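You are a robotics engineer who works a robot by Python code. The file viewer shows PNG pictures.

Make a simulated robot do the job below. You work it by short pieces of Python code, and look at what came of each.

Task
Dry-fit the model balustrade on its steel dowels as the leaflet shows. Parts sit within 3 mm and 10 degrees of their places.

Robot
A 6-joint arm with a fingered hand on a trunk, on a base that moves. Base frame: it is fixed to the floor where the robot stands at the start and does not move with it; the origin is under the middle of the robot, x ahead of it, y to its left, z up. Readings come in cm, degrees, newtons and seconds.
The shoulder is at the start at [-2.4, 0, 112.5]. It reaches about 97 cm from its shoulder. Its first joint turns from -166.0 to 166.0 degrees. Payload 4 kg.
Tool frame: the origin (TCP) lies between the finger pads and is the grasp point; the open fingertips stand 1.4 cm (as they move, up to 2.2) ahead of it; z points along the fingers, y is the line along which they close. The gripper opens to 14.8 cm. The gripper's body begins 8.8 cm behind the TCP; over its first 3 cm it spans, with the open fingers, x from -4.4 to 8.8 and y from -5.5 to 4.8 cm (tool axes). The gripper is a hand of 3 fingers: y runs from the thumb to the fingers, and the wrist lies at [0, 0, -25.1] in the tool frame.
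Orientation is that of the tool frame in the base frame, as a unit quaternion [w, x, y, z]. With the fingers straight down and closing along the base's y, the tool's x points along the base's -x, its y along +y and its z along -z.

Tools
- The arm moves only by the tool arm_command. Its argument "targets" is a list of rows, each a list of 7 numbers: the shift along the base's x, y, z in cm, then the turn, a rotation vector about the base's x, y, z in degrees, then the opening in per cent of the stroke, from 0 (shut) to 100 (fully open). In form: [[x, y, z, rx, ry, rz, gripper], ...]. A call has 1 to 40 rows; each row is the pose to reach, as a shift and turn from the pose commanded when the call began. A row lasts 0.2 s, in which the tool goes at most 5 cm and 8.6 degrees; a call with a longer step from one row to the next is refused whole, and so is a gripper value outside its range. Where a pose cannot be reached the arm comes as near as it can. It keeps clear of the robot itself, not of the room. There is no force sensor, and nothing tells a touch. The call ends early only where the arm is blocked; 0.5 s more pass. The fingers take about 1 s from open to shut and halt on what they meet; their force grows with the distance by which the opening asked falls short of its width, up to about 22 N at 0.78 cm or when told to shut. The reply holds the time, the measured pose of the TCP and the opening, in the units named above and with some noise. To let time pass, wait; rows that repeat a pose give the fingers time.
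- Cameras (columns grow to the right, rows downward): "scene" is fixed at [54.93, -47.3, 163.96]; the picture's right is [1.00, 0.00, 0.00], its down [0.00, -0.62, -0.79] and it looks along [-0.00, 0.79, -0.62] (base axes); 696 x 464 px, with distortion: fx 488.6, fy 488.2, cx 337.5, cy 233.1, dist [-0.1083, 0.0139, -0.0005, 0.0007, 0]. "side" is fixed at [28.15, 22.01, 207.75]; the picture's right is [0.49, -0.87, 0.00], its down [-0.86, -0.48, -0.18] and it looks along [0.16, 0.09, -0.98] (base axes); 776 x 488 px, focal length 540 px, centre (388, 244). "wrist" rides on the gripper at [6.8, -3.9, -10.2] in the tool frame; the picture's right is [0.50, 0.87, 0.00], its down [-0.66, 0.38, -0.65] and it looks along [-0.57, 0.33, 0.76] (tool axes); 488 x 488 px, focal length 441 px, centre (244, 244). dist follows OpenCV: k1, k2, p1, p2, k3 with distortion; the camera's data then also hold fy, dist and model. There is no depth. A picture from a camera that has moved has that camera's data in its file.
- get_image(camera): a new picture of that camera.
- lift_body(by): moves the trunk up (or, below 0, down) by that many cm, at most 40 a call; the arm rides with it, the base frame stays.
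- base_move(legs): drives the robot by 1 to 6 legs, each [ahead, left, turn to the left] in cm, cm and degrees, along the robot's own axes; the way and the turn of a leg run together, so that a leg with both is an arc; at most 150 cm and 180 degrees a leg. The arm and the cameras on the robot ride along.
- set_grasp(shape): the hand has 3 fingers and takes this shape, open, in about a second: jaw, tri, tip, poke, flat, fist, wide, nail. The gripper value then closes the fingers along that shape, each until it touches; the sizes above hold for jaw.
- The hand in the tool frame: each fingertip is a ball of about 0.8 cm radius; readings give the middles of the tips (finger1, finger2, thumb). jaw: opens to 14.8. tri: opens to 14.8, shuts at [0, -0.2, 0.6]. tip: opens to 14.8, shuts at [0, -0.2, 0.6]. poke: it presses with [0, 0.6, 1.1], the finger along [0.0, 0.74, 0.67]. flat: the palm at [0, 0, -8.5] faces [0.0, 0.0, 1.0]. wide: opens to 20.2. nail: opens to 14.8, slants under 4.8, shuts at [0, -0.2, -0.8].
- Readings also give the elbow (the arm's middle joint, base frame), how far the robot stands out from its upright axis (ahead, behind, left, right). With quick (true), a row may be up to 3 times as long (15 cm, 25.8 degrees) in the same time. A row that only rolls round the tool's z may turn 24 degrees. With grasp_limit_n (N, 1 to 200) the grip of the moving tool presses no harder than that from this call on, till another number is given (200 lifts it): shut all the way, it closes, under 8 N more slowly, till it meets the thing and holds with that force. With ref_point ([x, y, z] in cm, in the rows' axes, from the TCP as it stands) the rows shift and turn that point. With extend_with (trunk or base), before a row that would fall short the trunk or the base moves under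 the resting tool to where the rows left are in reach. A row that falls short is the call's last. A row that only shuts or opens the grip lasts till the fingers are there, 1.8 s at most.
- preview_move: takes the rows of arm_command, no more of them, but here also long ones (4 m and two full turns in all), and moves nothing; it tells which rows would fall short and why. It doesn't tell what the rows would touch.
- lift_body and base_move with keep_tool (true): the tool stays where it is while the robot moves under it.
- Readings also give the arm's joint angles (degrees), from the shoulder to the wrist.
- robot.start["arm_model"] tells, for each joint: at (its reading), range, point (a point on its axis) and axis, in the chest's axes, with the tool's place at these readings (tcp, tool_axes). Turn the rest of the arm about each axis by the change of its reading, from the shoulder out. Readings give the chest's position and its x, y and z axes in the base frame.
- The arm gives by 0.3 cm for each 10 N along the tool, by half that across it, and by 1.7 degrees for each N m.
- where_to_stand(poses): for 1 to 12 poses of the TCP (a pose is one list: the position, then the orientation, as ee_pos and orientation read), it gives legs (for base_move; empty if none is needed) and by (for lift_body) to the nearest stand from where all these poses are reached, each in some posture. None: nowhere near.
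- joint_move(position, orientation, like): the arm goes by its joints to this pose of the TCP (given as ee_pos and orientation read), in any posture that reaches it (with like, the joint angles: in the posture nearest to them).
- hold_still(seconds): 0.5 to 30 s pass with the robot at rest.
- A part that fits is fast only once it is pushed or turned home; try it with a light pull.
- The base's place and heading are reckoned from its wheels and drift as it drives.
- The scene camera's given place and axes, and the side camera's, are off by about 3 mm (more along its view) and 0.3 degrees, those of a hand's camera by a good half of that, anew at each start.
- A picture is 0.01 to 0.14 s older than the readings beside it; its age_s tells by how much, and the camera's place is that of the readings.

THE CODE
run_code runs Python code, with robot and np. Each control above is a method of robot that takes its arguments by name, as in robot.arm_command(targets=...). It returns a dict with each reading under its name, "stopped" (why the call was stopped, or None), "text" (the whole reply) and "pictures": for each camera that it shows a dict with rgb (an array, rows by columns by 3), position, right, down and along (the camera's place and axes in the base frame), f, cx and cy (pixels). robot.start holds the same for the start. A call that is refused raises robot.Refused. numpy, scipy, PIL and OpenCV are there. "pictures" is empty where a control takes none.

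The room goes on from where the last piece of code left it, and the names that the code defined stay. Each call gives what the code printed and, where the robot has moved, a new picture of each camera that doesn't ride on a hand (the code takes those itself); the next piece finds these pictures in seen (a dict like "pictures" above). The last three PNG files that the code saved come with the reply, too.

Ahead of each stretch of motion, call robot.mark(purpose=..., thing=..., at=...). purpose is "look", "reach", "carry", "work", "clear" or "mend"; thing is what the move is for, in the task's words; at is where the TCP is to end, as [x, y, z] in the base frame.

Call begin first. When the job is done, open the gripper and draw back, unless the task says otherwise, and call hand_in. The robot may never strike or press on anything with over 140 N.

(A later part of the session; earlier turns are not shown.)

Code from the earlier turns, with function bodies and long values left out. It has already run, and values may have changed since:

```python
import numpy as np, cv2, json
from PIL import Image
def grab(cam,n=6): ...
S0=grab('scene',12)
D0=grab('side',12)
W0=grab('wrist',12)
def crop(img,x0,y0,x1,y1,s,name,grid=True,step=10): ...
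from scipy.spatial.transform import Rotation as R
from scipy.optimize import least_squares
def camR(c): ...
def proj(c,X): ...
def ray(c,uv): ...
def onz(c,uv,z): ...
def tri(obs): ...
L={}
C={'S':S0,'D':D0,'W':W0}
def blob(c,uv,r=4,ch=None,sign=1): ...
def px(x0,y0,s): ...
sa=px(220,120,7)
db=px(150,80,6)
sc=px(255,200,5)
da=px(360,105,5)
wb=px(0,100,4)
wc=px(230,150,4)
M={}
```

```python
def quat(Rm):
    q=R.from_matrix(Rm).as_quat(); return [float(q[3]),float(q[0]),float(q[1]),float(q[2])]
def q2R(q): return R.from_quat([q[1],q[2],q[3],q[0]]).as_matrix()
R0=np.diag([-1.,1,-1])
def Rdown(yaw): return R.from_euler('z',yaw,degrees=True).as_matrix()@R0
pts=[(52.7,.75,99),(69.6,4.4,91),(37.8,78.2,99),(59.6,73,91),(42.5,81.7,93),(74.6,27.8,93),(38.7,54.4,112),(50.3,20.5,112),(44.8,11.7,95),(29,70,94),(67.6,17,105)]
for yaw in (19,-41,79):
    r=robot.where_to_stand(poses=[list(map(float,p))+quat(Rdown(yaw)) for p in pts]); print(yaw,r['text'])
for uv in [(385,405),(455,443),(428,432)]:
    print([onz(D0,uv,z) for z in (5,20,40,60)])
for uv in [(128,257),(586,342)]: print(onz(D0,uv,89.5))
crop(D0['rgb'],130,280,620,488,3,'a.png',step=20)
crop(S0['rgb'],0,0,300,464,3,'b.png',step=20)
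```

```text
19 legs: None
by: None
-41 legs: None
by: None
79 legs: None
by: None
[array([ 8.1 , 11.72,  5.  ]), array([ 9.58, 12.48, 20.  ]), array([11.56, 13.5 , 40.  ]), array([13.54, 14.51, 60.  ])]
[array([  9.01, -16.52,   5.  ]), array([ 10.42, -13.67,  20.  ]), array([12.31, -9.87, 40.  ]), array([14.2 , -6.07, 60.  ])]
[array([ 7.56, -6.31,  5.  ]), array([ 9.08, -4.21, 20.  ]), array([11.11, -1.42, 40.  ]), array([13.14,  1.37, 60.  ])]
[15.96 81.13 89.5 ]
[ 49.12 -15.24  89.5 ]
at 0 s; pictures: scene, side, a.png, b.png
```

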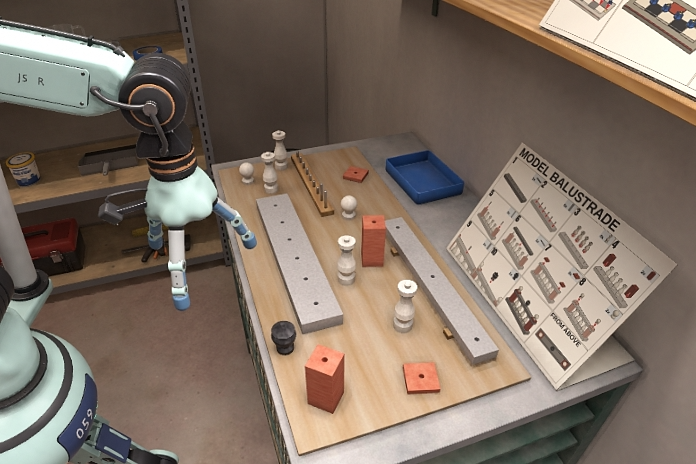

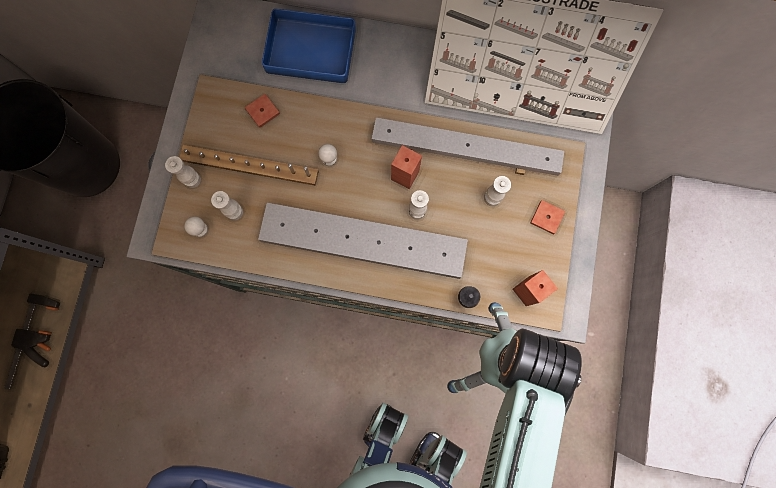

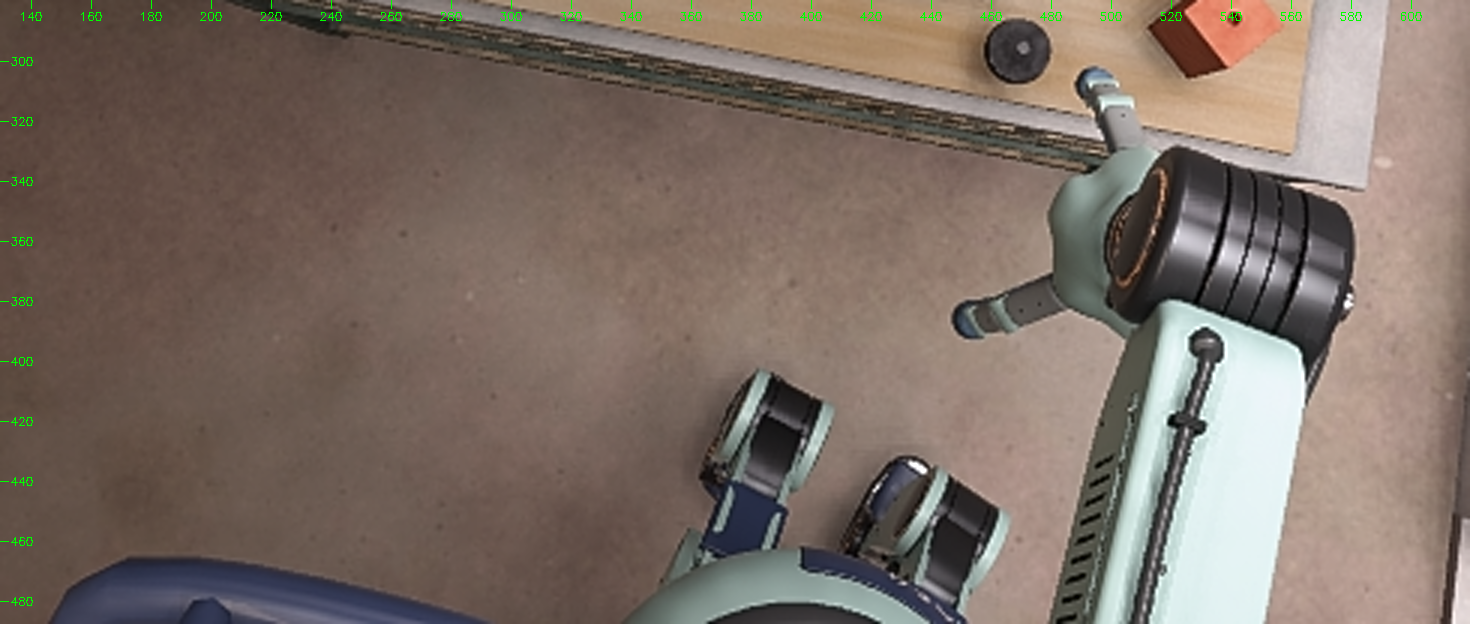

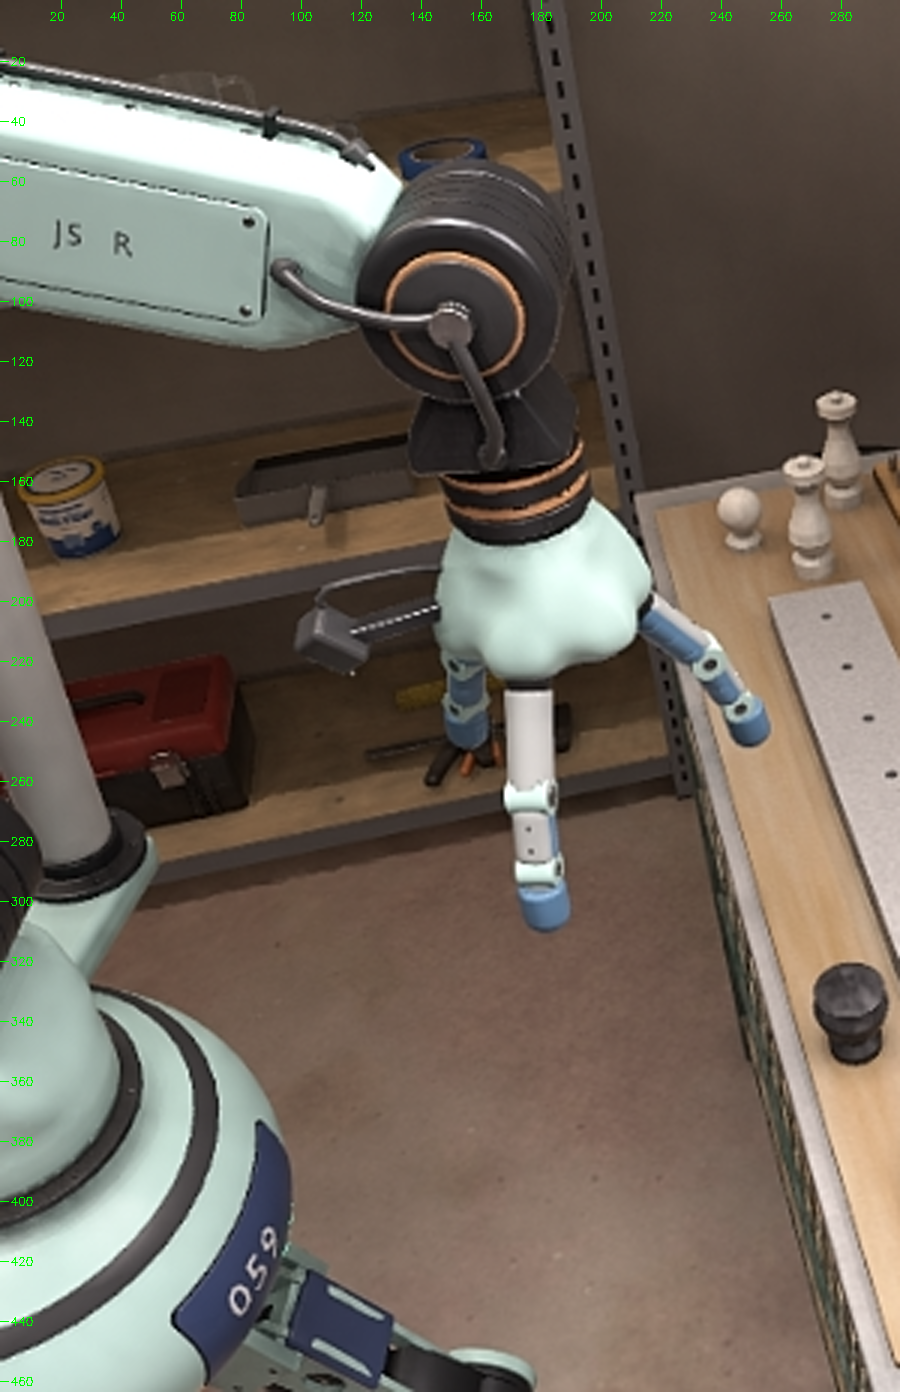

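```python
subs={'dowels':[(42.5,81.7,93),(49.2,62,93),(38.7,54.4,96),(50.3,20.5,96)],
'left':[(42.5,81.7,93),(59.6,73,91),(38.7,54.4,112),(50.3,20.5,112)],
'right':[(52.7,.75,99),(69.6,4.4,91),(74.6,27.8,93),(38.7,54.4,112),(50.3,20.5,112)],
'nocA':[(52.7,.75,99),(69.6,4.4,91),(74.6,27.8,93),(38.7,54.4,112),(50.3,20.5,112),(42.5,81.7,93)],
'noCaps':[(52.7,.75,99),(67.6,17,100),(74.6,27.8,93),(38.7,54.4,112),(50.3,20.5,112),(42.5,81.7,93)],
'cA':[(59.6,73,91)]}
for k,pts in subs.items():
    r=robot.where_to_stand(poses=[list(map(float,p))+quat(Rdown(19)) for p in pts]); print(k,r['text'].replace('\n','; '))
AM=robot.start['arm_model']
def fk_chest(q):
    T=np.eye(4)
    for i in range(7):
        if i==2: continue
        a=np.array(AM['axis'][i]); a/=np.linalg.norm(a); p=np.array(AM['point'][i])
        Ri=R.from_rotvec(a*np.radians(q[i]-AM['at'][i])).as_matrix(); Ti=np.eye(4); Ti[:3,:3]=Ri; Ti[:3,3]=p-Ri@p; T=T@Ti
    E=np.eye(4); E[:3,:3]=np.array(AM['tool_axes']).T; E[:3,3]=AM['tcp']
    return T@E
def chestT(r):
    T=np.eye(4); T[:3,:3]=np.array(r['chest axes']).T; T[:3,3]=r['chest position']; return T
print(chestT(robot.start)@fk_chest(robot.start['joint angles']))
for dx in (30,33,35,37,40):
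    r=robot.preview_move(targets=[[dx,0,-26,0,0,0,100]]); print(dx,r['text'])
```

```text
dowels legs: [[0.0, 37.5, 0.0]]; by: 0.0
left legs: None; by: None
right legs: None; by: None
nocA legs: None; by: None
noCaps legs: None; by: None
cA legs: [[0.0, 37.5, 0.0], [0.0, 0.0, -90.0]]; by: 0.0
[[ -1.    -0.    -0.    34.18]
 [ -0.     1.     0.     4.95]
 [  0.     0.    -1.   117.81]
 [  0.     0.     0.     1.  ]]
30 every row is in reach
fingertips at the last pose, as now bent (base frame): [[57.1, 9.1, 91.2], [71.3, 9.1, 91.2], [64.2, -3.2, 91.2]]
33 every row is in reach
fingertips at the last pose, as now bent (base frame): [[60.1, 9.1, 91.2], [74.3, 9.1, 91.2], [67.2, -3.2, 91.2]]
35 every row is in reach
fingertips at the last pose, as now bent (base frame): [[62.1, 9.1, 91.2], [76.3, 9.1, 91.2], [69.2, -3.2, 91.2]]
37 would fall short: row 1 (row 1: the arm is stretched; short by 1.9 cm and 0.0 degrees; no clear posture reaches the last pose from here; it does with the base 10.0 cm ahead and 0.0 to the left; it does with the tool turned by [21.0, -21.0, 0.0] degrees about the base axes; with extend_with the robot looks for a place from which the rows are in reach)
fingertips at the last pose, as now bent (base frame): [[64.1, 9.1, 91.2], [78.3, 9.1, 91.2], [71.2, -3.2, 91.2]]
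40 would fall short: row 1 (row 1: the arm is stretched; short by 5.8 cm and 0.0 degrees; no clear posture reaches the last pose from here; it does with the base 10.0 cm ahead and 0.0 to the left; it does with the tool turned by [0.0, -30.0, 0.0] degrees about the base axes; with extend_with the robot looks for a place from which the rows are in reach)
fingertips at the last pose, as now bent (base frame): [[67.1, 9.1, 91.2], [81.3, 9.1, 91.2], [74.2, -3.2, 91.2]]
at 0 s; pictures: scene, side
```

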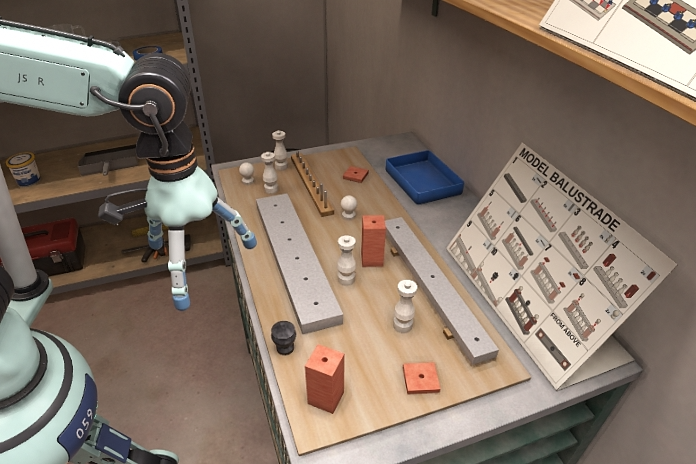

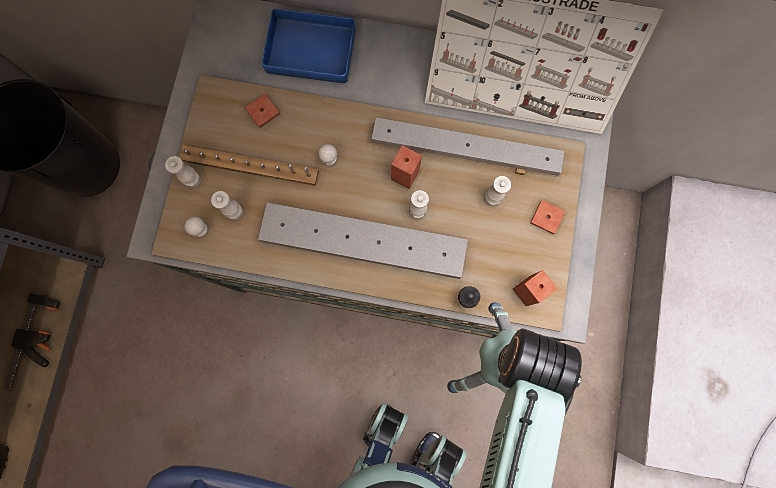

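```python
ang=np.degrees(np.arctan2(54.38-20.53,38.73-50.32))-90; print(ang)
U=np.array([np.cos(np.radians(ang)),np.sin(np.radians(ang)),0]); V=np.array([-U[1],U[0],0])
for nm,uv,z in [('edgeL',(128,257),89.5),('edgeR',(586,342),89.5),('foot',(243,291),0),('foot2',(490,336),0),('belly',(400,462),85),('belly',(400,462),70),('knee',(385,403),45),('knee2',(445,435),45)]:
    X=onz(D0,uv,z); print(nm,X,X@U,X@V)
ps=[robot.get_image(camera='wrist')['pictures']['wrist'] for i in range(6)]
for p in ps: print(np.array2string(p['position'],precision=4),np.array2string(p['along'],precision=5),np.array2string(p['right'],precision=5),p['age_s'])
print([m for m in dir(robot) if not m.startswith('_')])
```

```text
18.90084024412654
edgeL [15.96 81.13 89.5 ] 41.3814949004436 71.58960402588312
edgeR [ 49.12 -15.24  89.5 ] 41.53900718321395 -30.329119738552894
foot [17.53 79.86  0.  ] 42.45309300783713 69.87604085833414
foot2 [ 49.12 -10.77   0.  ] 42.983487424270656 -26.10200583743597
belly [ 7.31  7.15 85.  ] 9.229444101523162 4.396206875740288
belly [ 4.76  5.33 70.  ] 6.231588365215787 3.503128085688795
knee [12.54 14.03 45.  ] 16.40727020773938 9.208618832754457
knee2 [13.3  -5.38 45.  ] 10.842009858317788 -9.393903207797887
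[ 27.44   1.04 128.03] [ 0.5663  0.3261 -0.7569] [-0.4997  0.8662 -0.0006] 0.023
[ 27.44   1.04 128.03] [ 0.5663  0.3261 -0.7569] [-0.4997  0.8662 -0.0006] 0.023
[ 27.44   1.04 128.03] [ 0.5663  0.3261 -0.7569] [-0.4997  0.8662 -0.0006] 0.023
[ 27.44   1.04 128.03] [ 0.5663  0.3261 -0.7569] [-0.4997  0.8662 -0.0006] 0.023
[ 27.44   1.04 128.03] [ 0.5663  0.3261 -0.7569] [-0.4997  0.8662 -0.0006] 0.023
[ 27.44   1.04 128.03] [ 0.5663  0.3261 -0.7569] [-0.4997  0.8662 -0.0006] 0.023
['Refused', 'start']
at 0 s; pictures: none, as the robot has not moved
```

```python
tgt=19.0*U+26.5*V
d=tgt[:2]-np.array([-0.22,0.06]); th=np.radians(ang-0.1)
leg=R.from_euler('z',-th/2-np.radians(.1)).as_matrix()[:2,:2]@d/(np.sin(th/2)/(th/2))
at=tgt+34.4*U+4.9*V+np.array([0,0,117.8])
print(tgt,leg,at)
robot.mark(purpose='reach',thing='steel dowels in the rack',at=[float(a) for a in at])
r=robot.base_move(legs=[[float(leg[0]),float(leg[1]),float(np.degrees(th))]])
print(r['text'])
W1=grab('wrist',4); Image.fromarray(cv2.resize(W1['rgb'],None,fx=2,fy=2,interpolation=cv2.INTER_CUBIC)).save('a.png')
print({k:v for k,v in W1.items() if k not in('rgb','f32')})
```

```text
[ 9.39 31.23  0.  ] [14.69 29.28] [ 40.35  47.   117.8 ]
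t: 7.0
ee_pos: [40.6, 37.47, 117.72]
orientation: [0.0, -0.123, 0.992, 0.001]
width: 14.78
shape: jaw
fingertips: [[7.13, 4.02, 0.6], [-7.05, 4.14, 0.56], [0.01, -8.22, 0.66]]
joint angles: [-8.7, -8.8, 0.0, 109.5, -1.2, 71.8, -81.0]
elbow: [8.91, 23.88, 150.08]
trunk travel left (down, up): [-27.5, 4.2]
robot x, y, heading: [8.31, 24.35, 14.1]
stands out: [42.5, 27.8, 35.3, 26.0]
chest position: [3.44, 22.93, 112.93]
chest axes: [[0.9609, 0.2435, -0.1322], [-0.2456, 0.9694, 0.0], [0.1282, 0.0325, 0.9912]]
stopped in leg 1: the robot was blocked (the scanner: something stands in the base's way); the commanded pose is now the measured one
{'position': array([ 35.01,  32.09, 127.96]), 'right': array([-0.7 ,  0.72,  0.  ]), 'down': array([0.54, 0.53, 0.65]), 'along': array([ 0.47,  0.46, -0.76]), 'f': 440.9, 'cx': 244.0, 'cy': 244.0, 'age_s': 0.044}
at 7 s; pictures: scene, side, a.png
```

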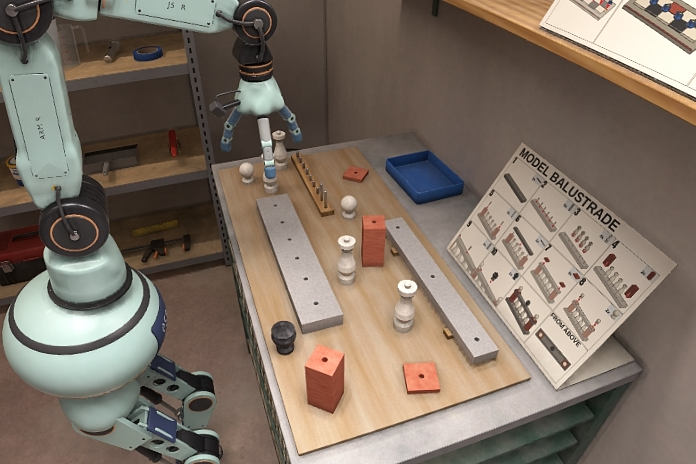

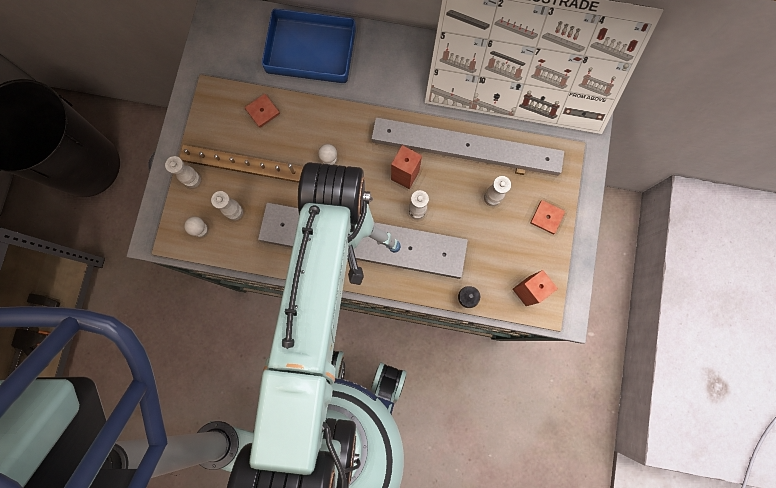

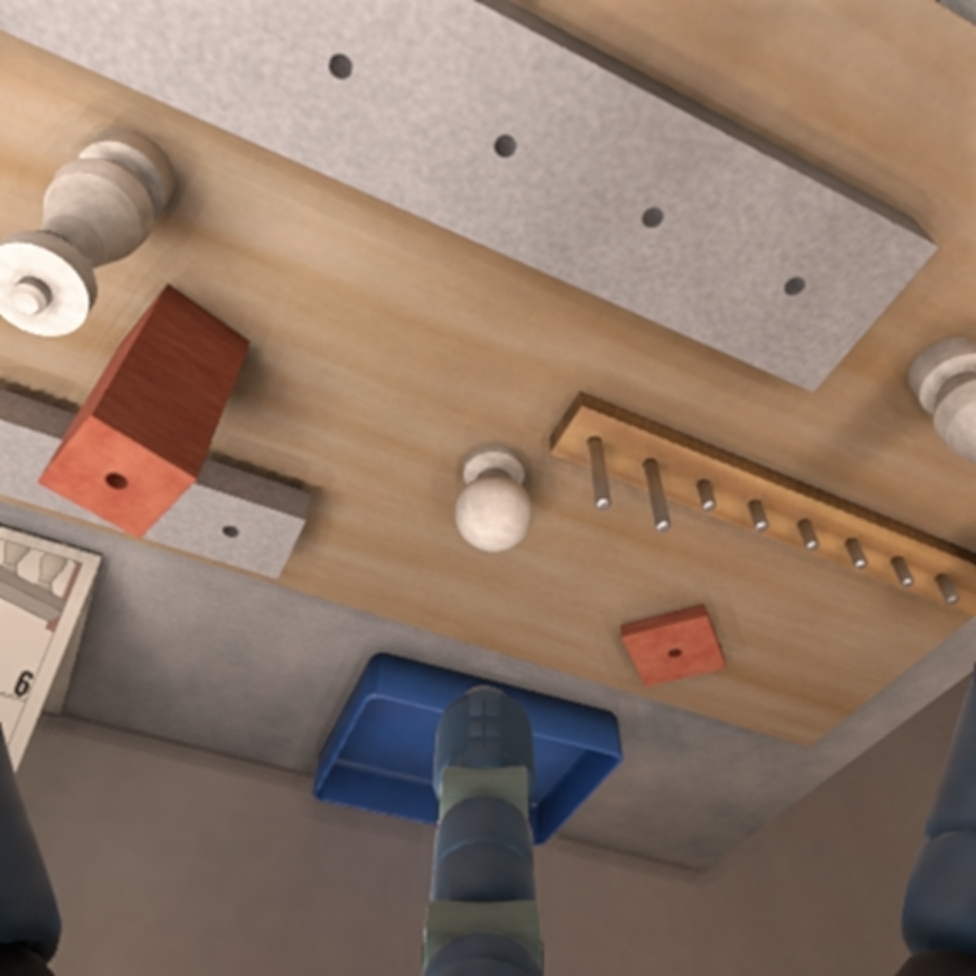

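```python
RD=r
print([np.abs(robot.get_image(camera='wrist')['pictures']['wrist']['rgb'].astype(int)-W1['rgb']).mean() for i in range(2)])
W1=grab('wrist',8)
crop(W1['rgb'],265,185,488,320,6,'a.png')
crop(W1['rgb'],150,10,480,200,4,'b.png')
S1=grab('scene',6)
crop(S1['rgb'],200,0,320,200,6,'c.png')
```

```text
[np.float64(0.8321043850219475), np.float64(4.353683765564813)]
at 7 s; pictures: a.png, b.png, c.png
```

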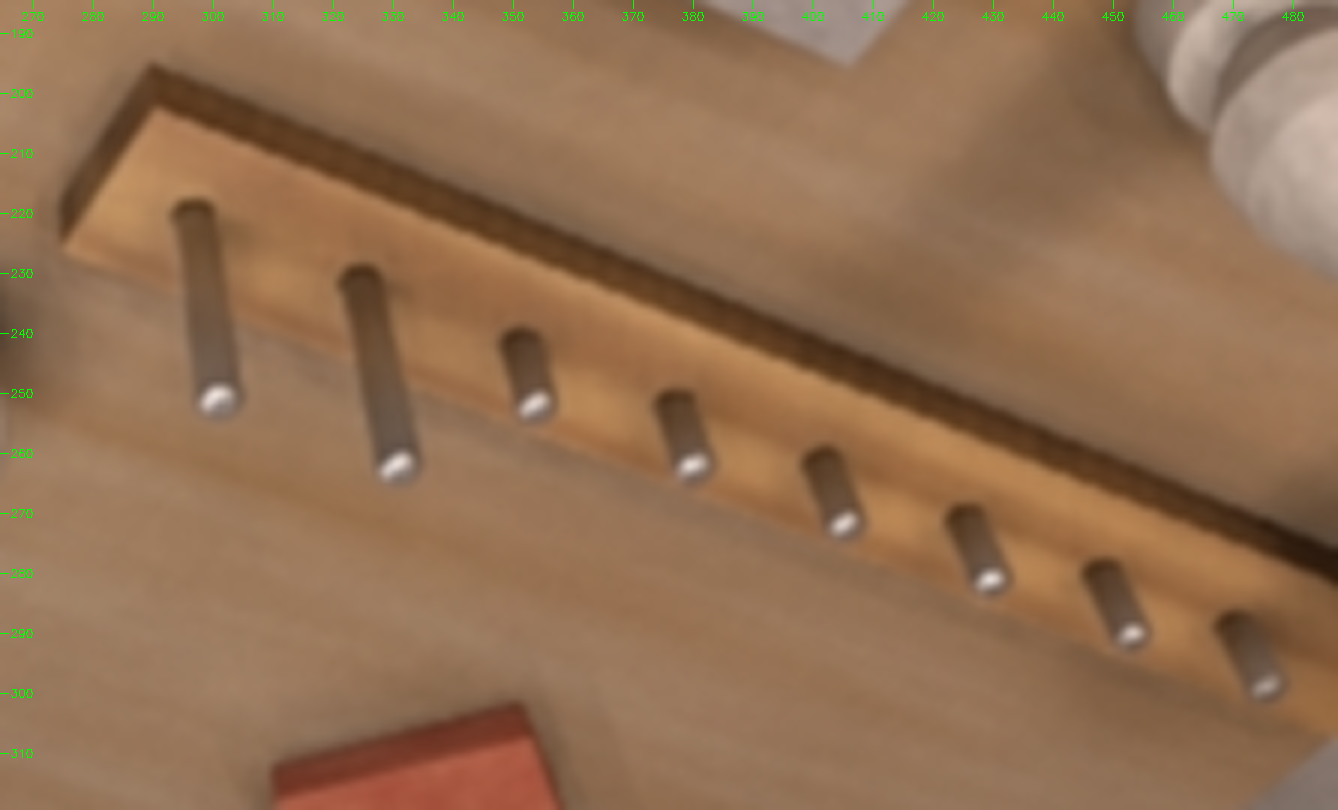

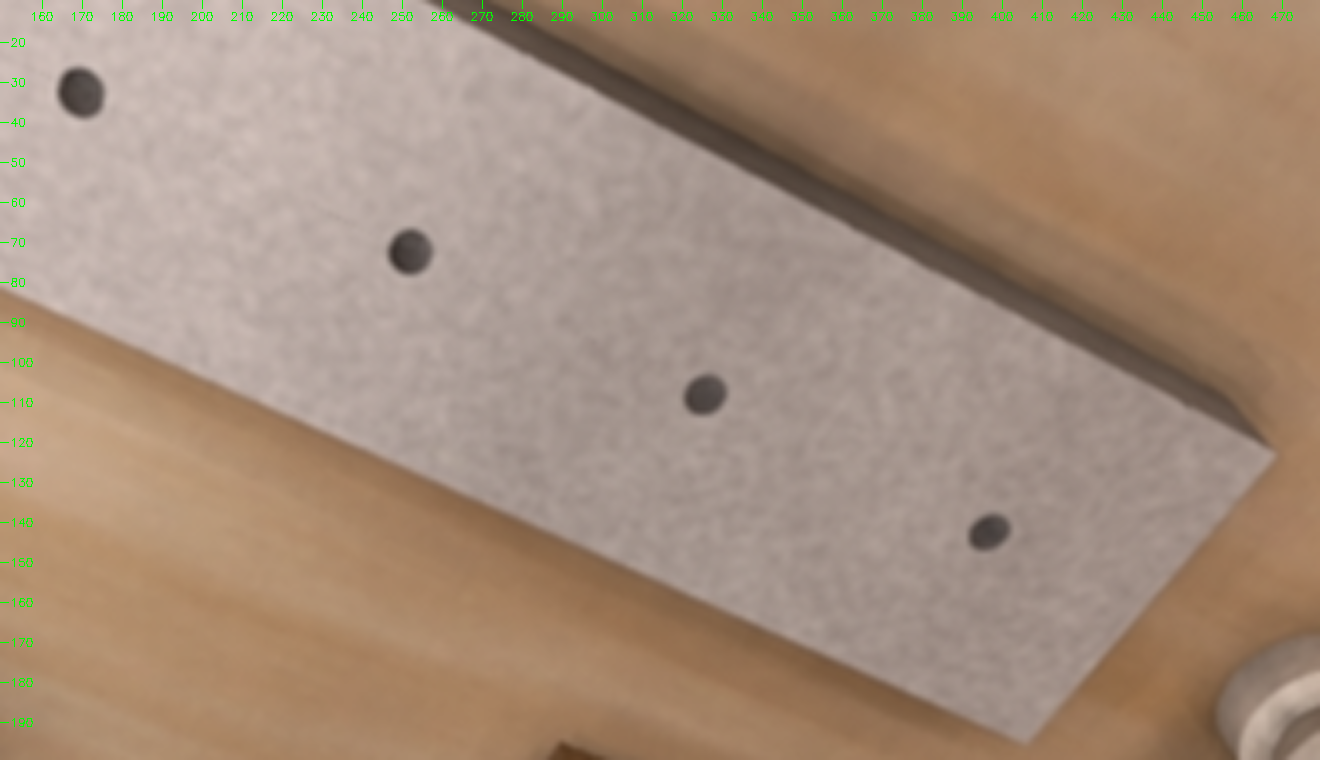

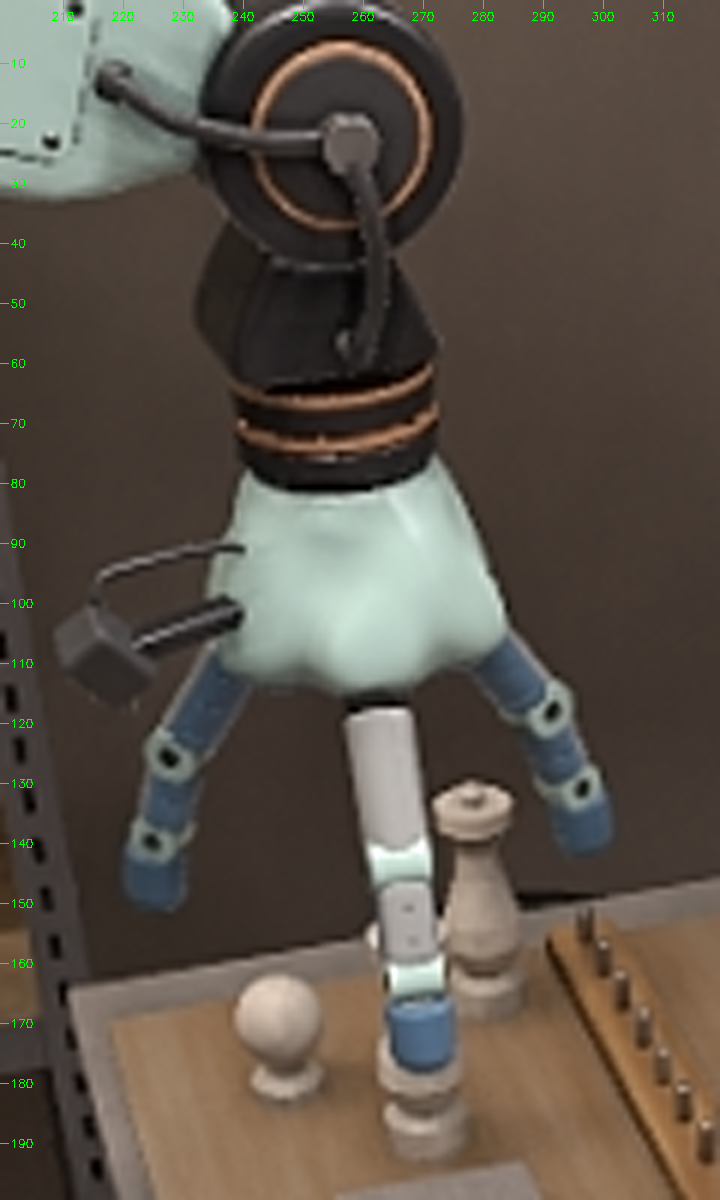

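```python
IM={'S':S0,'D':D0,'W0':W0,'W1':W1}
OBS=[]  # (img, name, uv, sigma)
for k,o in L.items():
    for c,uv in o.items(): OBS.append(('W0' if c=='W' else c,k,np.array(uv),.15))
for k,o in M.items():
    if k.startswith('pB_'): continue
    for c,uv in o.items():
        if k=='urn' and c=='S': continue
        OBS.append(('W0' if c=='W' else c,k,np.array(uv),.5))
wa=px(265,185,6); wb1=px(150,10,4); w2=px(0,0,2)
for k,uv in dict(h4=wb1(81,92),h3=wb1(410,251),h2=wb1(705,394),h1=wb1(989,532),pA=w2(116,481),r1=w2(230,531),cA=w2(674,653)).items():
    OBS.append(('W1',k,blob(W1,uv,r=8 if k[0]=='h' else 7 if k=='pA' else 5,ch=0),.15))
for k,uv in dict(base_nl=wb1(1277,455),base_fl=wb1(1027,745),rack_nr=wa(156,107),rack_fr=wa(63,251),d9=wa(218,401),d8=wa(397,467),d7=wa(535,405),d6=wa(692,466),d5=wa(844,524),d4=wa(990,580),d3=wa(1131,634),d2=wa(1266,686),ball2=w2(493,513),bal3=w2(28,299),rail_fl=w2(278,578)).items():
    OBS.append(('W1',k,np.array(uv),.6))
def adj(c,p):
    # p: 6-vector, shift (cm) and turn (deg) in the camera's own axes
    Rm=camR(c); d=dict(c); d['position']=c['position']+p[:3]@Rm
    Rn=R.from_rotvec(np.radians(p[3:])).as_matrix().T@Rm
    d['right'],d['down'],d['along']=Rn; return d
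def world(c,p):
    Rz=R.from_euler('z',p[2],degrees=True).as_matrix(); d=dict(c); o=np.array([45,35,0.])
    d['position']=Rz@(c['position']-o)+o+np.array([p[0],p[1],0])
    for k in('right','down','along'): d[k]=Rz@c[k]
    return d
CAL={'he':np.zeros(6),'S':np.zeros(6),'D':np.zeros(6),'w':np.zeros(3)}
LM={}
EXTRA=[]
def cam(name,cal=None):
    cal=cal or CAL; c=IM[name]
    if name in('S','D'): return world(adj(c,cal[name]),cal['w'])
    c=adj(c,cal['he'])
    if name=='W0': c=world(c,cal['w'])
    if name in cal: c=adj(c,cal[name])
    return c
def bundle(verbose=True):
    names=sorted({o[1] for o in OBS}); wi=[k for k in IM if k[0]=='W' and any(o[0]==k for o in OBS)]
    names=[n for n in names if sum(o[1]==n for o in OBS)>1]
    for n in names:
        if n not in LM: LM[n]=tri([(cam(o[0]),o[2]) for o in OBS if o[1]==n])[0]
    keys=['he','S','D','w']+wi
    for k in wi: CAL.setdefault(k,np.zeros(6))
    sig={'he':np.array([.17]*6),'S':np.array([.3,.3,.5,.3,.3,.3]),'D':np.array([.3,.3,.5,.3,.3,.3]),'w':np.array([1.,1.,1.])}
    for k in wi: sig[k]=np.array([.03]*3+[.05]*3)
    x0=np.concatenate([CAL[k] for k in keys]+[LM[n] for n in names])
    byim={}
    for o in OBS:
        if o[1] in names: byim.setdefault(o[0],[]).append(o)
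    def unpack(x):
        cal={};i=0
        for k in keys: cal[k]=x[i:i+len(sig[k])]; i+=len(sig[k])
        return cal,dict(zip(names,x[i:].reshape(-1,3)))
    def f(x):
        cal,lm=unpack(x); res=[cal[k]/sig[k] for k in keys]
        for im,os_ in byim.items():
            res.append(((proj(cam(im,cal),[lm[o[1]] for o in os_])-np.array([o[2] for o in os_]))/np.array([o[3] for o in os_])[:,None]).ravel())
        for g in [['h%d'%i for i in range(1,7)]+['base_nl','base_fl','base_nr','base_fr'],['r1','r2','r3','rail_nr','rail_fr','rail_fl'],['pA','pB'],['cA','cB'],['bal1','bal2','bal3','bal4'],['ball1','ball2'],['d%d'%i for i in range(1,7)],['d8','d9']]:
            z=np.array([lm[n][2] for n in g]); res.append((z-z.mean())/.02)
        for e in EXTRA: res.append(e(cal,lm))
        return np.concatenate(res)
    s=least_squares(f,x0,loss='soft_l1',f_scale=2.)
    cal,lm=unpack(s.x); CAL.update(cal); LM.update(lm)
    cov=np.linalg.inv(s.jac.T@s.jac); sd,sl=unpack(np.sqrt(np.diag(cov)))
    if verbose:
        print('cost',s.cost,len(s.fun))
        for k in keys: print(k,CAL[k],sd[k] if k in('he','w') else '')
        for im,os_ in byim.items():
            e=proj(cam(im),[LM[o[1]] for o in os_])-np.array([o[2] for o in os_])
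            print(im,'rms',np.sqrt((e**2).mean()).round(2),[(o[1],x) for o,x in zip(os_,e) if np.abs(x).max()>3*o[3]])
    return sl
sl=bundle()
for n in LM: print(n,LM[n],sl[n])
```

```text
cost 19.03358609230237 289
he [ 0.05  0.02 -0.03  0.08 -0.08 -0.09] [0.15 0.15 0.15 0.09 0.11 0.11]
S [ 0.14  0.15  0.11 -0.21 -0.02  0.26] 
D [ 0.02  0.08 -0.09 -0.03  0.    0.02] 
w [ 0.3   0.7  -0.02] [0.11 0.17 0.09]
W0 [ 0.  0. -0.  0.  0.  0.] 
W1 [-0.   -0.   -0.    0.01 -0.01 -0.01] 
S rms 0.19 []
D rms 0.18 []
W0 rms 0.15 []
W1 rms 0.19 []
bal1 [ 38.19  79.37 100.49] [0.22 0.32 0.24]
bal2 [ 36.54  66.95 100.49] [0.21 0.27 0.24]
bal3 [ 56.91  31.14 100.5 ] [0.19 0.17 0.24]
bal4 [ 67.95  17.82 100.49] [0.23 0.19 0.24]
ball1 [29.25 71.41 93.02] [0.23 0.3  0.3 ]
ball2 [57.79 54.61 93.02] [0.22 0.23 0.3 ]
base_fl [41.62 60.85 92.03] [0.19 0.24 0.27]
base_fr [56.08 18.3  92.04] [0.2  0.18 0.27]
base_nl [33.65 58.11 92.03] [0.19 0.23 0.27]
base_nr [48.09 15.52 92.03] [0.19 0.18 0.27]
cA [60.11 74.08 90.26] [0.23 0.3  0.29]
cB [69.94  4.94 90.26] [0.24 0.22 0.29]
d1 [42.86 82.79 92.39] [0.24 0.35 0.29]
d2 [43.96 79.47 92.39] [0.22 0.34 0.29]
d3 [45.07 76.17 92.39] [0.22 0.32 0.29]
d4 [46.2  72.86 92.39] [0.21 0.3  0.29]
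d5 [47.33 69.55 92.39] [0.21 0.29 0.29]
d6 [48.46 66.24 92.39] [0.21 0.27 0.29]
d7 [49.57 62.9  92.49] [0.21 0.28 0.33]
d8 [50.72 59.61 95.65] [0.2  0.25 0.28]
d9 [51.83 56.32 95.65] [0.2  0.23 0.28]
h1 [39.06 55.24 92.03] [0.18 0.21 0.27]
h2 [41.47 48.14 92.04] [0.18 0.19 0.27]
h3 [43.73 41.51 92.03] [0.17 0.17 0.27]
h4 [45.98 34.89 92.04] [0.17 0.17 0.27]
h5 [48.24 28.28 92.03] [0.18 0.17 0.27]
h6 [50.66 21.16 92.03] [0.18 0.17 0.27]
pA [ 62.85  37.58 100.06] [0.2  0.18 0.24]
pB [ 53.01   1.3  100.05] [0.19 0.22 0.24]
r1 [69.31 45.46 92.47] [0.23 0.2  0.28]
r2 [75.11 28.41 92.47] [0.24 0.19 0.28]
r3 [80.89 11.37 92.47] [0.27 0.22 0.28]
rack_fr [54.15 55.45 90.36] [0.22 0.25 0.34]
rack_nr [50.8  54.21 90.44] [0.21 0.24 0.34]
rail_fl [70.63 49.57 92.46] [0.25 0.22 0.28]
rail_fr [84.47  8.89 92.47] [0.29 0.24 0.28]
rail_nr [79.54  7.25 92.46] [0.27 0.23 0.28]
urn [45.01 12.3  95.96] [0.21 0.19 0.32]
at 7 s; pictures: none, as the robot has not moved
```

```python
from scipy.spatial.transform import Slerp
CMD={'p':np.array(RD['ee_pos'],float),'R':q2R(RD['orientation']),'g':100.}
def pct(w): return float(np.clip(w/14.8*100,0,100))
def yaw_of(Rm): M_=Rm@R0.T; return np.degrees(np.arctan2(M_[1,0],M_[0,0]))
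def WP(p,yaw=None,g=None,v=20.,r=3.,tilt=None): return dict(p=np.array(p,float),yaw=yaw,g=g,v=v,r=r,tilt=tilt)
def poseR(yaw,tilt): return R.from_rotvec(np.radians([tilt[0],tilt[1],0])).as_matrix()@Rdown(yaw)
CMD['yaw']=yaw_of(CMD['R']); CMD['tilt']=np.degrees(R.from_matrix(CMD['R']@Rdown(CMD['yaw']).T).as_rotvec()[:2])
def plan(wps,acc=35.):
    # state: x y z yaw tiltx tilty g ; v is the speed on the way to the waypoint
    st=[np.r_[CMD['p'],CMD['yaw'],CMD['tilt'],CMD['g']]]
    for w in wps:
        l=st[-1]; st.append(np.r_[w['p'],l[3] if w['yaw'] is None else w['yaw'],l[4:6] if w['tilt'] is None else w['tilt'],l[6] if w['g'] is None else w['g']])
    def dist(a,b): return max(np.linalg.norm((a-b)[:3]),np.linalg.norm((a-b)[3:6])*.55,1e-6)
    pts=[st[0]];vs=[wps[0]['v']]
    def line(a,b,v):
        n=max(2,int(dist(a,b)/.05))
        for t in np.linspace(0,1,n+1)[1:]: pts.append(a+(b-a)*t); vs.append(v)
    for i,w in enumerate(wps):
        b=st[i+1]
        if i==len(wps)-1: line(pts[-1],b,w['v']); break
        a,c=st[i],st[i+2]; r1=min(w['r'],dist(pts[-1],b)); r2=min(w['r'],dist(b,c)*.5 if i+2<len(wps) else dist(b,c)*.8)
        A=b+(a-b)*r1/dist(a,b); B=b+(c-b)*r2/dist(b,c)
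        line(pts[-1],A,w['v'])
        for t in np.linspace(0,1,40)[1:]:
            pts.append((1-t)**2*A+2*t*(1-t)*b+t*t*B); vs.append(w['v']*(1-t)+wps[i+1]['v']*t)
    pts=np.array(pts); vs=np.array(vs,float); ds=np.array([dist(a,b) for a,b in zip(pts[:-1],pts[1:])])
    vs[0]=min(vs[0],1.5); vs[-1]=min(vs[-1],1.)
    for i in range(len(ds)): vs[i+1]=min(vs[i+1],np.sqrt(vs[i]**2+2*acc*ds[i]))
    for i in range(len(ds))[::-1]: vs[i]=min(vs[i],np.sqrt(vs[i+1]**2+2*acc*ds[i]))
    T=np.r_[0,np.cumsum(ds/((vs[1:]+vs[:-1])/2))]; n=max(1,int(np.ceil(T[-1]/.2)))
    ts=np.linspace(0,T[-1],n+1)[1:]
    return np.stack([np.interp(ts,T,pts[:,k]) for k in range(7)],1)
def rows_of(path):
    return [[float(x) for x in np.r_[s[:3]-CMD['p'],np.degrees(R.from_matrix(poseR(s[3],s[4:6])@CMD['R'].T).as_rotvec()),np.clip(s[6],0,100)]] for s in path]
def run(path,**kw):
    global RD
    RD=robot.arm_command(targets=rows_of(path),**kw); s=path[-1]
    CMD.update(p=s[:3].copy(),yaw=s[3],tilt=s[4:6].copy(),g=s[6],R=poseR(s[3],s[4:6]))
    Rm=q2R(RD['orientation'])
    print('t',RD['t'],'n',len(path),'cmd',CMD['p'],'err',np.array(RD['ee_pos'])-CMD['p'],'rot err',np.degrees(R.from_matrix(Rm@CMD['R'].T).as_rotvec()),'w',RD['width'],'q',RD['joint angles'])
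    if RD['stopped']:
        print('STOPPED',RD['text'])
        CMD['p']=np.array(RD['ee_pos'],float); CMD['R']=Rm; y=yaw_of(Rm); CMD['yaw']=y+360*round((s[3]-y)/360)
        CMD['tilt']=np.degrees(R.from_matrix(Rm@Rdown(y).T).as_rotvec()[:2])
        raise RuntimeError('stopped')
    return RD
def go(wps,**kw): return run(plan(wps),**kw)
def grip(g,**kw): return run(np.array([np.r_[CMD['p'],CMD['yaw'],CMD['tilt'],g]]),**kw)
def mark(purpose,thing,at): robot.mark(purpose=purpose,thing=thing,at=[round(float(a),2) for a in at])
def snap(name,n=4):
    IM[name]=grab('wrist',n); IM[name]['rd']={k:RD[k] for k in('ee_pos','orientation','width','fingertips')}; IM[name]['cmd']={k:np.copy(v) for k,v in CMD.items()}; return IM[name]
def show(name,fn='a.png',s=2,pts=None):
    c=cam(name); im=cv2.resize(c['rgb'],None,fx=s,fy=s,interpolation=cv2.INTER_CUBIC)
    for n,X in (pts if pts is not None else LM).items():
        if (X-c['position'])@c['along']<1: continue
        u,v=(proj(c,X)[0]+.5)*s
        if 0<u<488*s and 0<v<488*s: cv2.drawMarker(im,(int(u),int(v)),(0,255,0),cv2.MARKER_CROSS,7,1); cv2.putText(im,n,(int(u)+8,int(v)-8),0,.4,(0,255,0),1)
    Image.fromarray(im).save(fn)
d=LM['d6']
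mark('reach','steel dowel',[d[0],d[1],92.6])
go([WP([d[0]-1.0,d[1]-4,106],yaw=-11,g=pct(2.4),tilt=(0,0))])
print(RD['fingertips'])
snap('W2'); show('W2')
```

```text
t 9.5 n 10 cmd [ 47.46  62.24 106.  ] err [-0.08  0.09  0.05] rot err [-0.35 -0.08  0.09] w 3.01 q [-30.6, 26.2, 0.0, 81.6, -4.7, 65.9, -32.6]
[[1.59, 0.96, 0.53], [-1.62, 1.0, 0.59], [-0.02, -2.53, 0.56]]
at 10 s; pictures: scene, side, a.png
```

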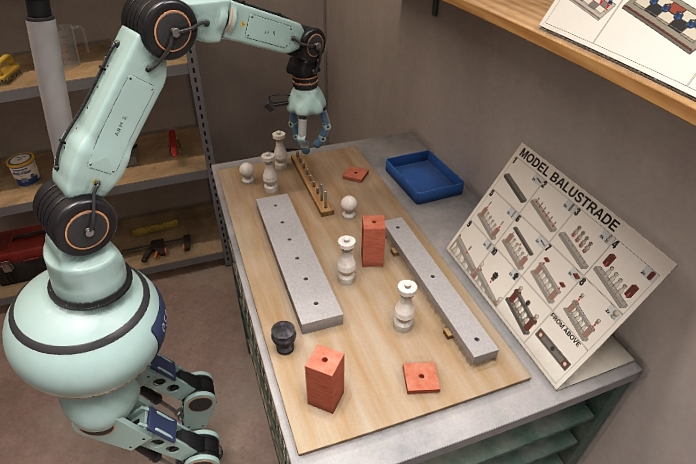

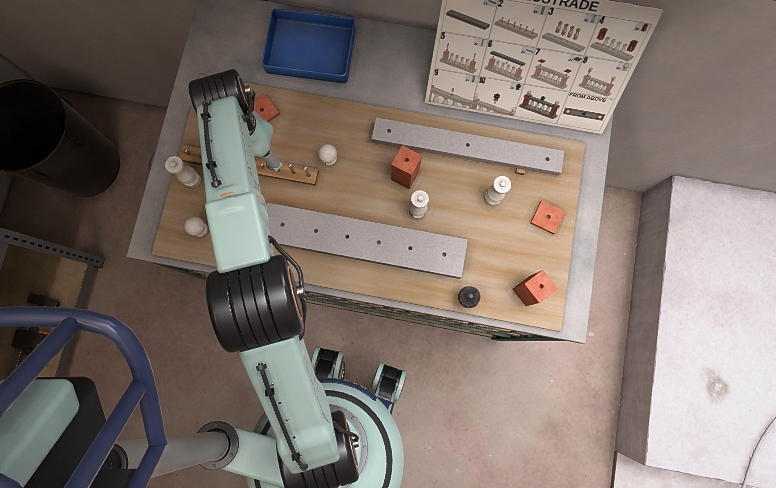

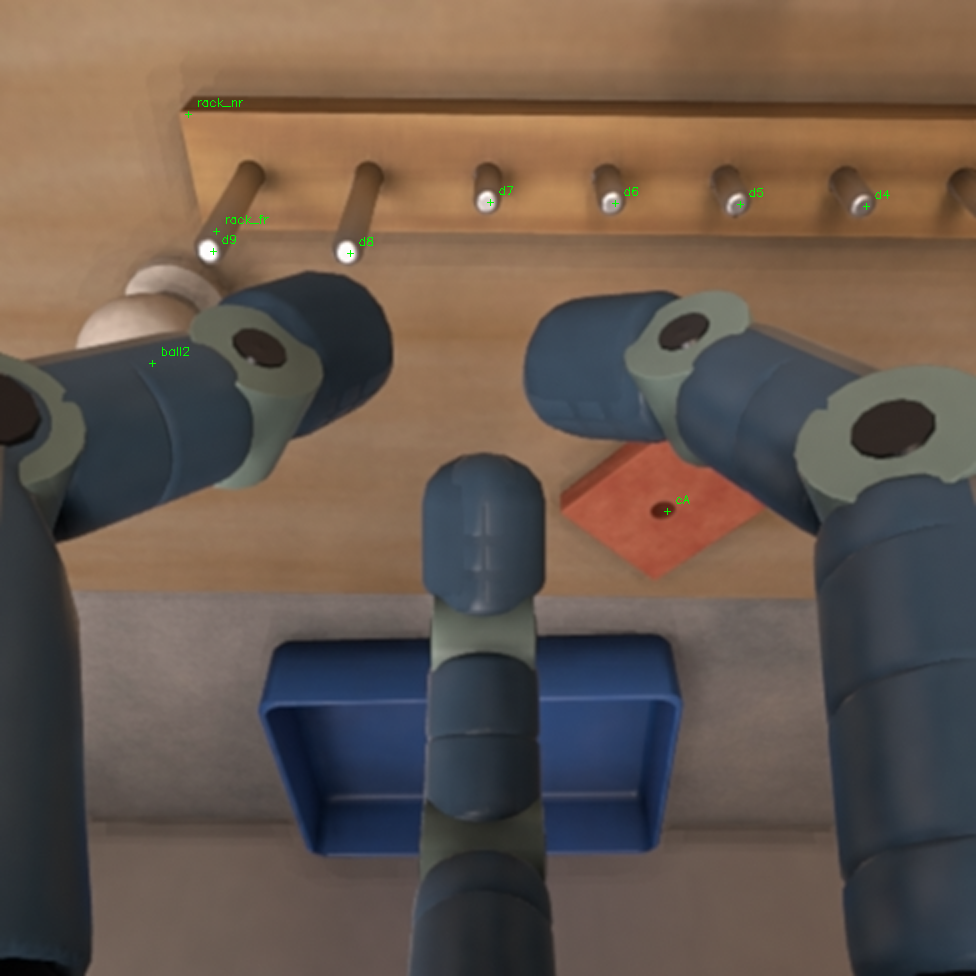

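```python
snap('W2b',6)
print(np.abs(IM['W2b']['f32']-IM['W2']['f32']).mean(), IM['W2b']['position'],IM['W2']['position'])
print(RD['text'])
crop(IM['W2b']['rgb'],80,40,300,140,6,'a.png')
crop(IM['W2b']['rgb'],280,40,488,140,6,'b.png')
S2=grab('scene',6); crop(S2['rgb'],255,70,345,180,9,'c.png')
```

```text
2.6807585 [ 40.03  59.71 116.25] [ 40.03  59.71 116.25]
t: 9.5
ee_pos: [47.38, 62.33, 106.05]
orientation: [0.001, 0.095, 0.995, -0.003]
width: 3.01
shape: jaw
fingertips: [[1.59, 0.96, 0.53], [-1.62, 1.0, 0.59], [-0.02, -2.53, 0.56]]
joint angles: [-30.6, 26.2, 0.0, 81.6, -4.7, 65.9, -32.6]
elbow: [24.32, 38.83, 142.13]
joints allow a turn about the tool's z of: [200.0, -140.0]
trunk travel left (down, up): [-27.5, 4.2]
robot x, y, heading: [8.3, 24.35, 14.1]
stands out: [53.1, 27.8, 35.3, 26.0]
chest position: [3.44, 22.94, 112.93]
chest axes: [[0.9609, 0.2435, -0.1323], [-0.2456, 0.9694, -0.0001], [0.1282, 0.0326, 0.9912]]
at 10 s; pictures: a.png, b.png, c.png
```

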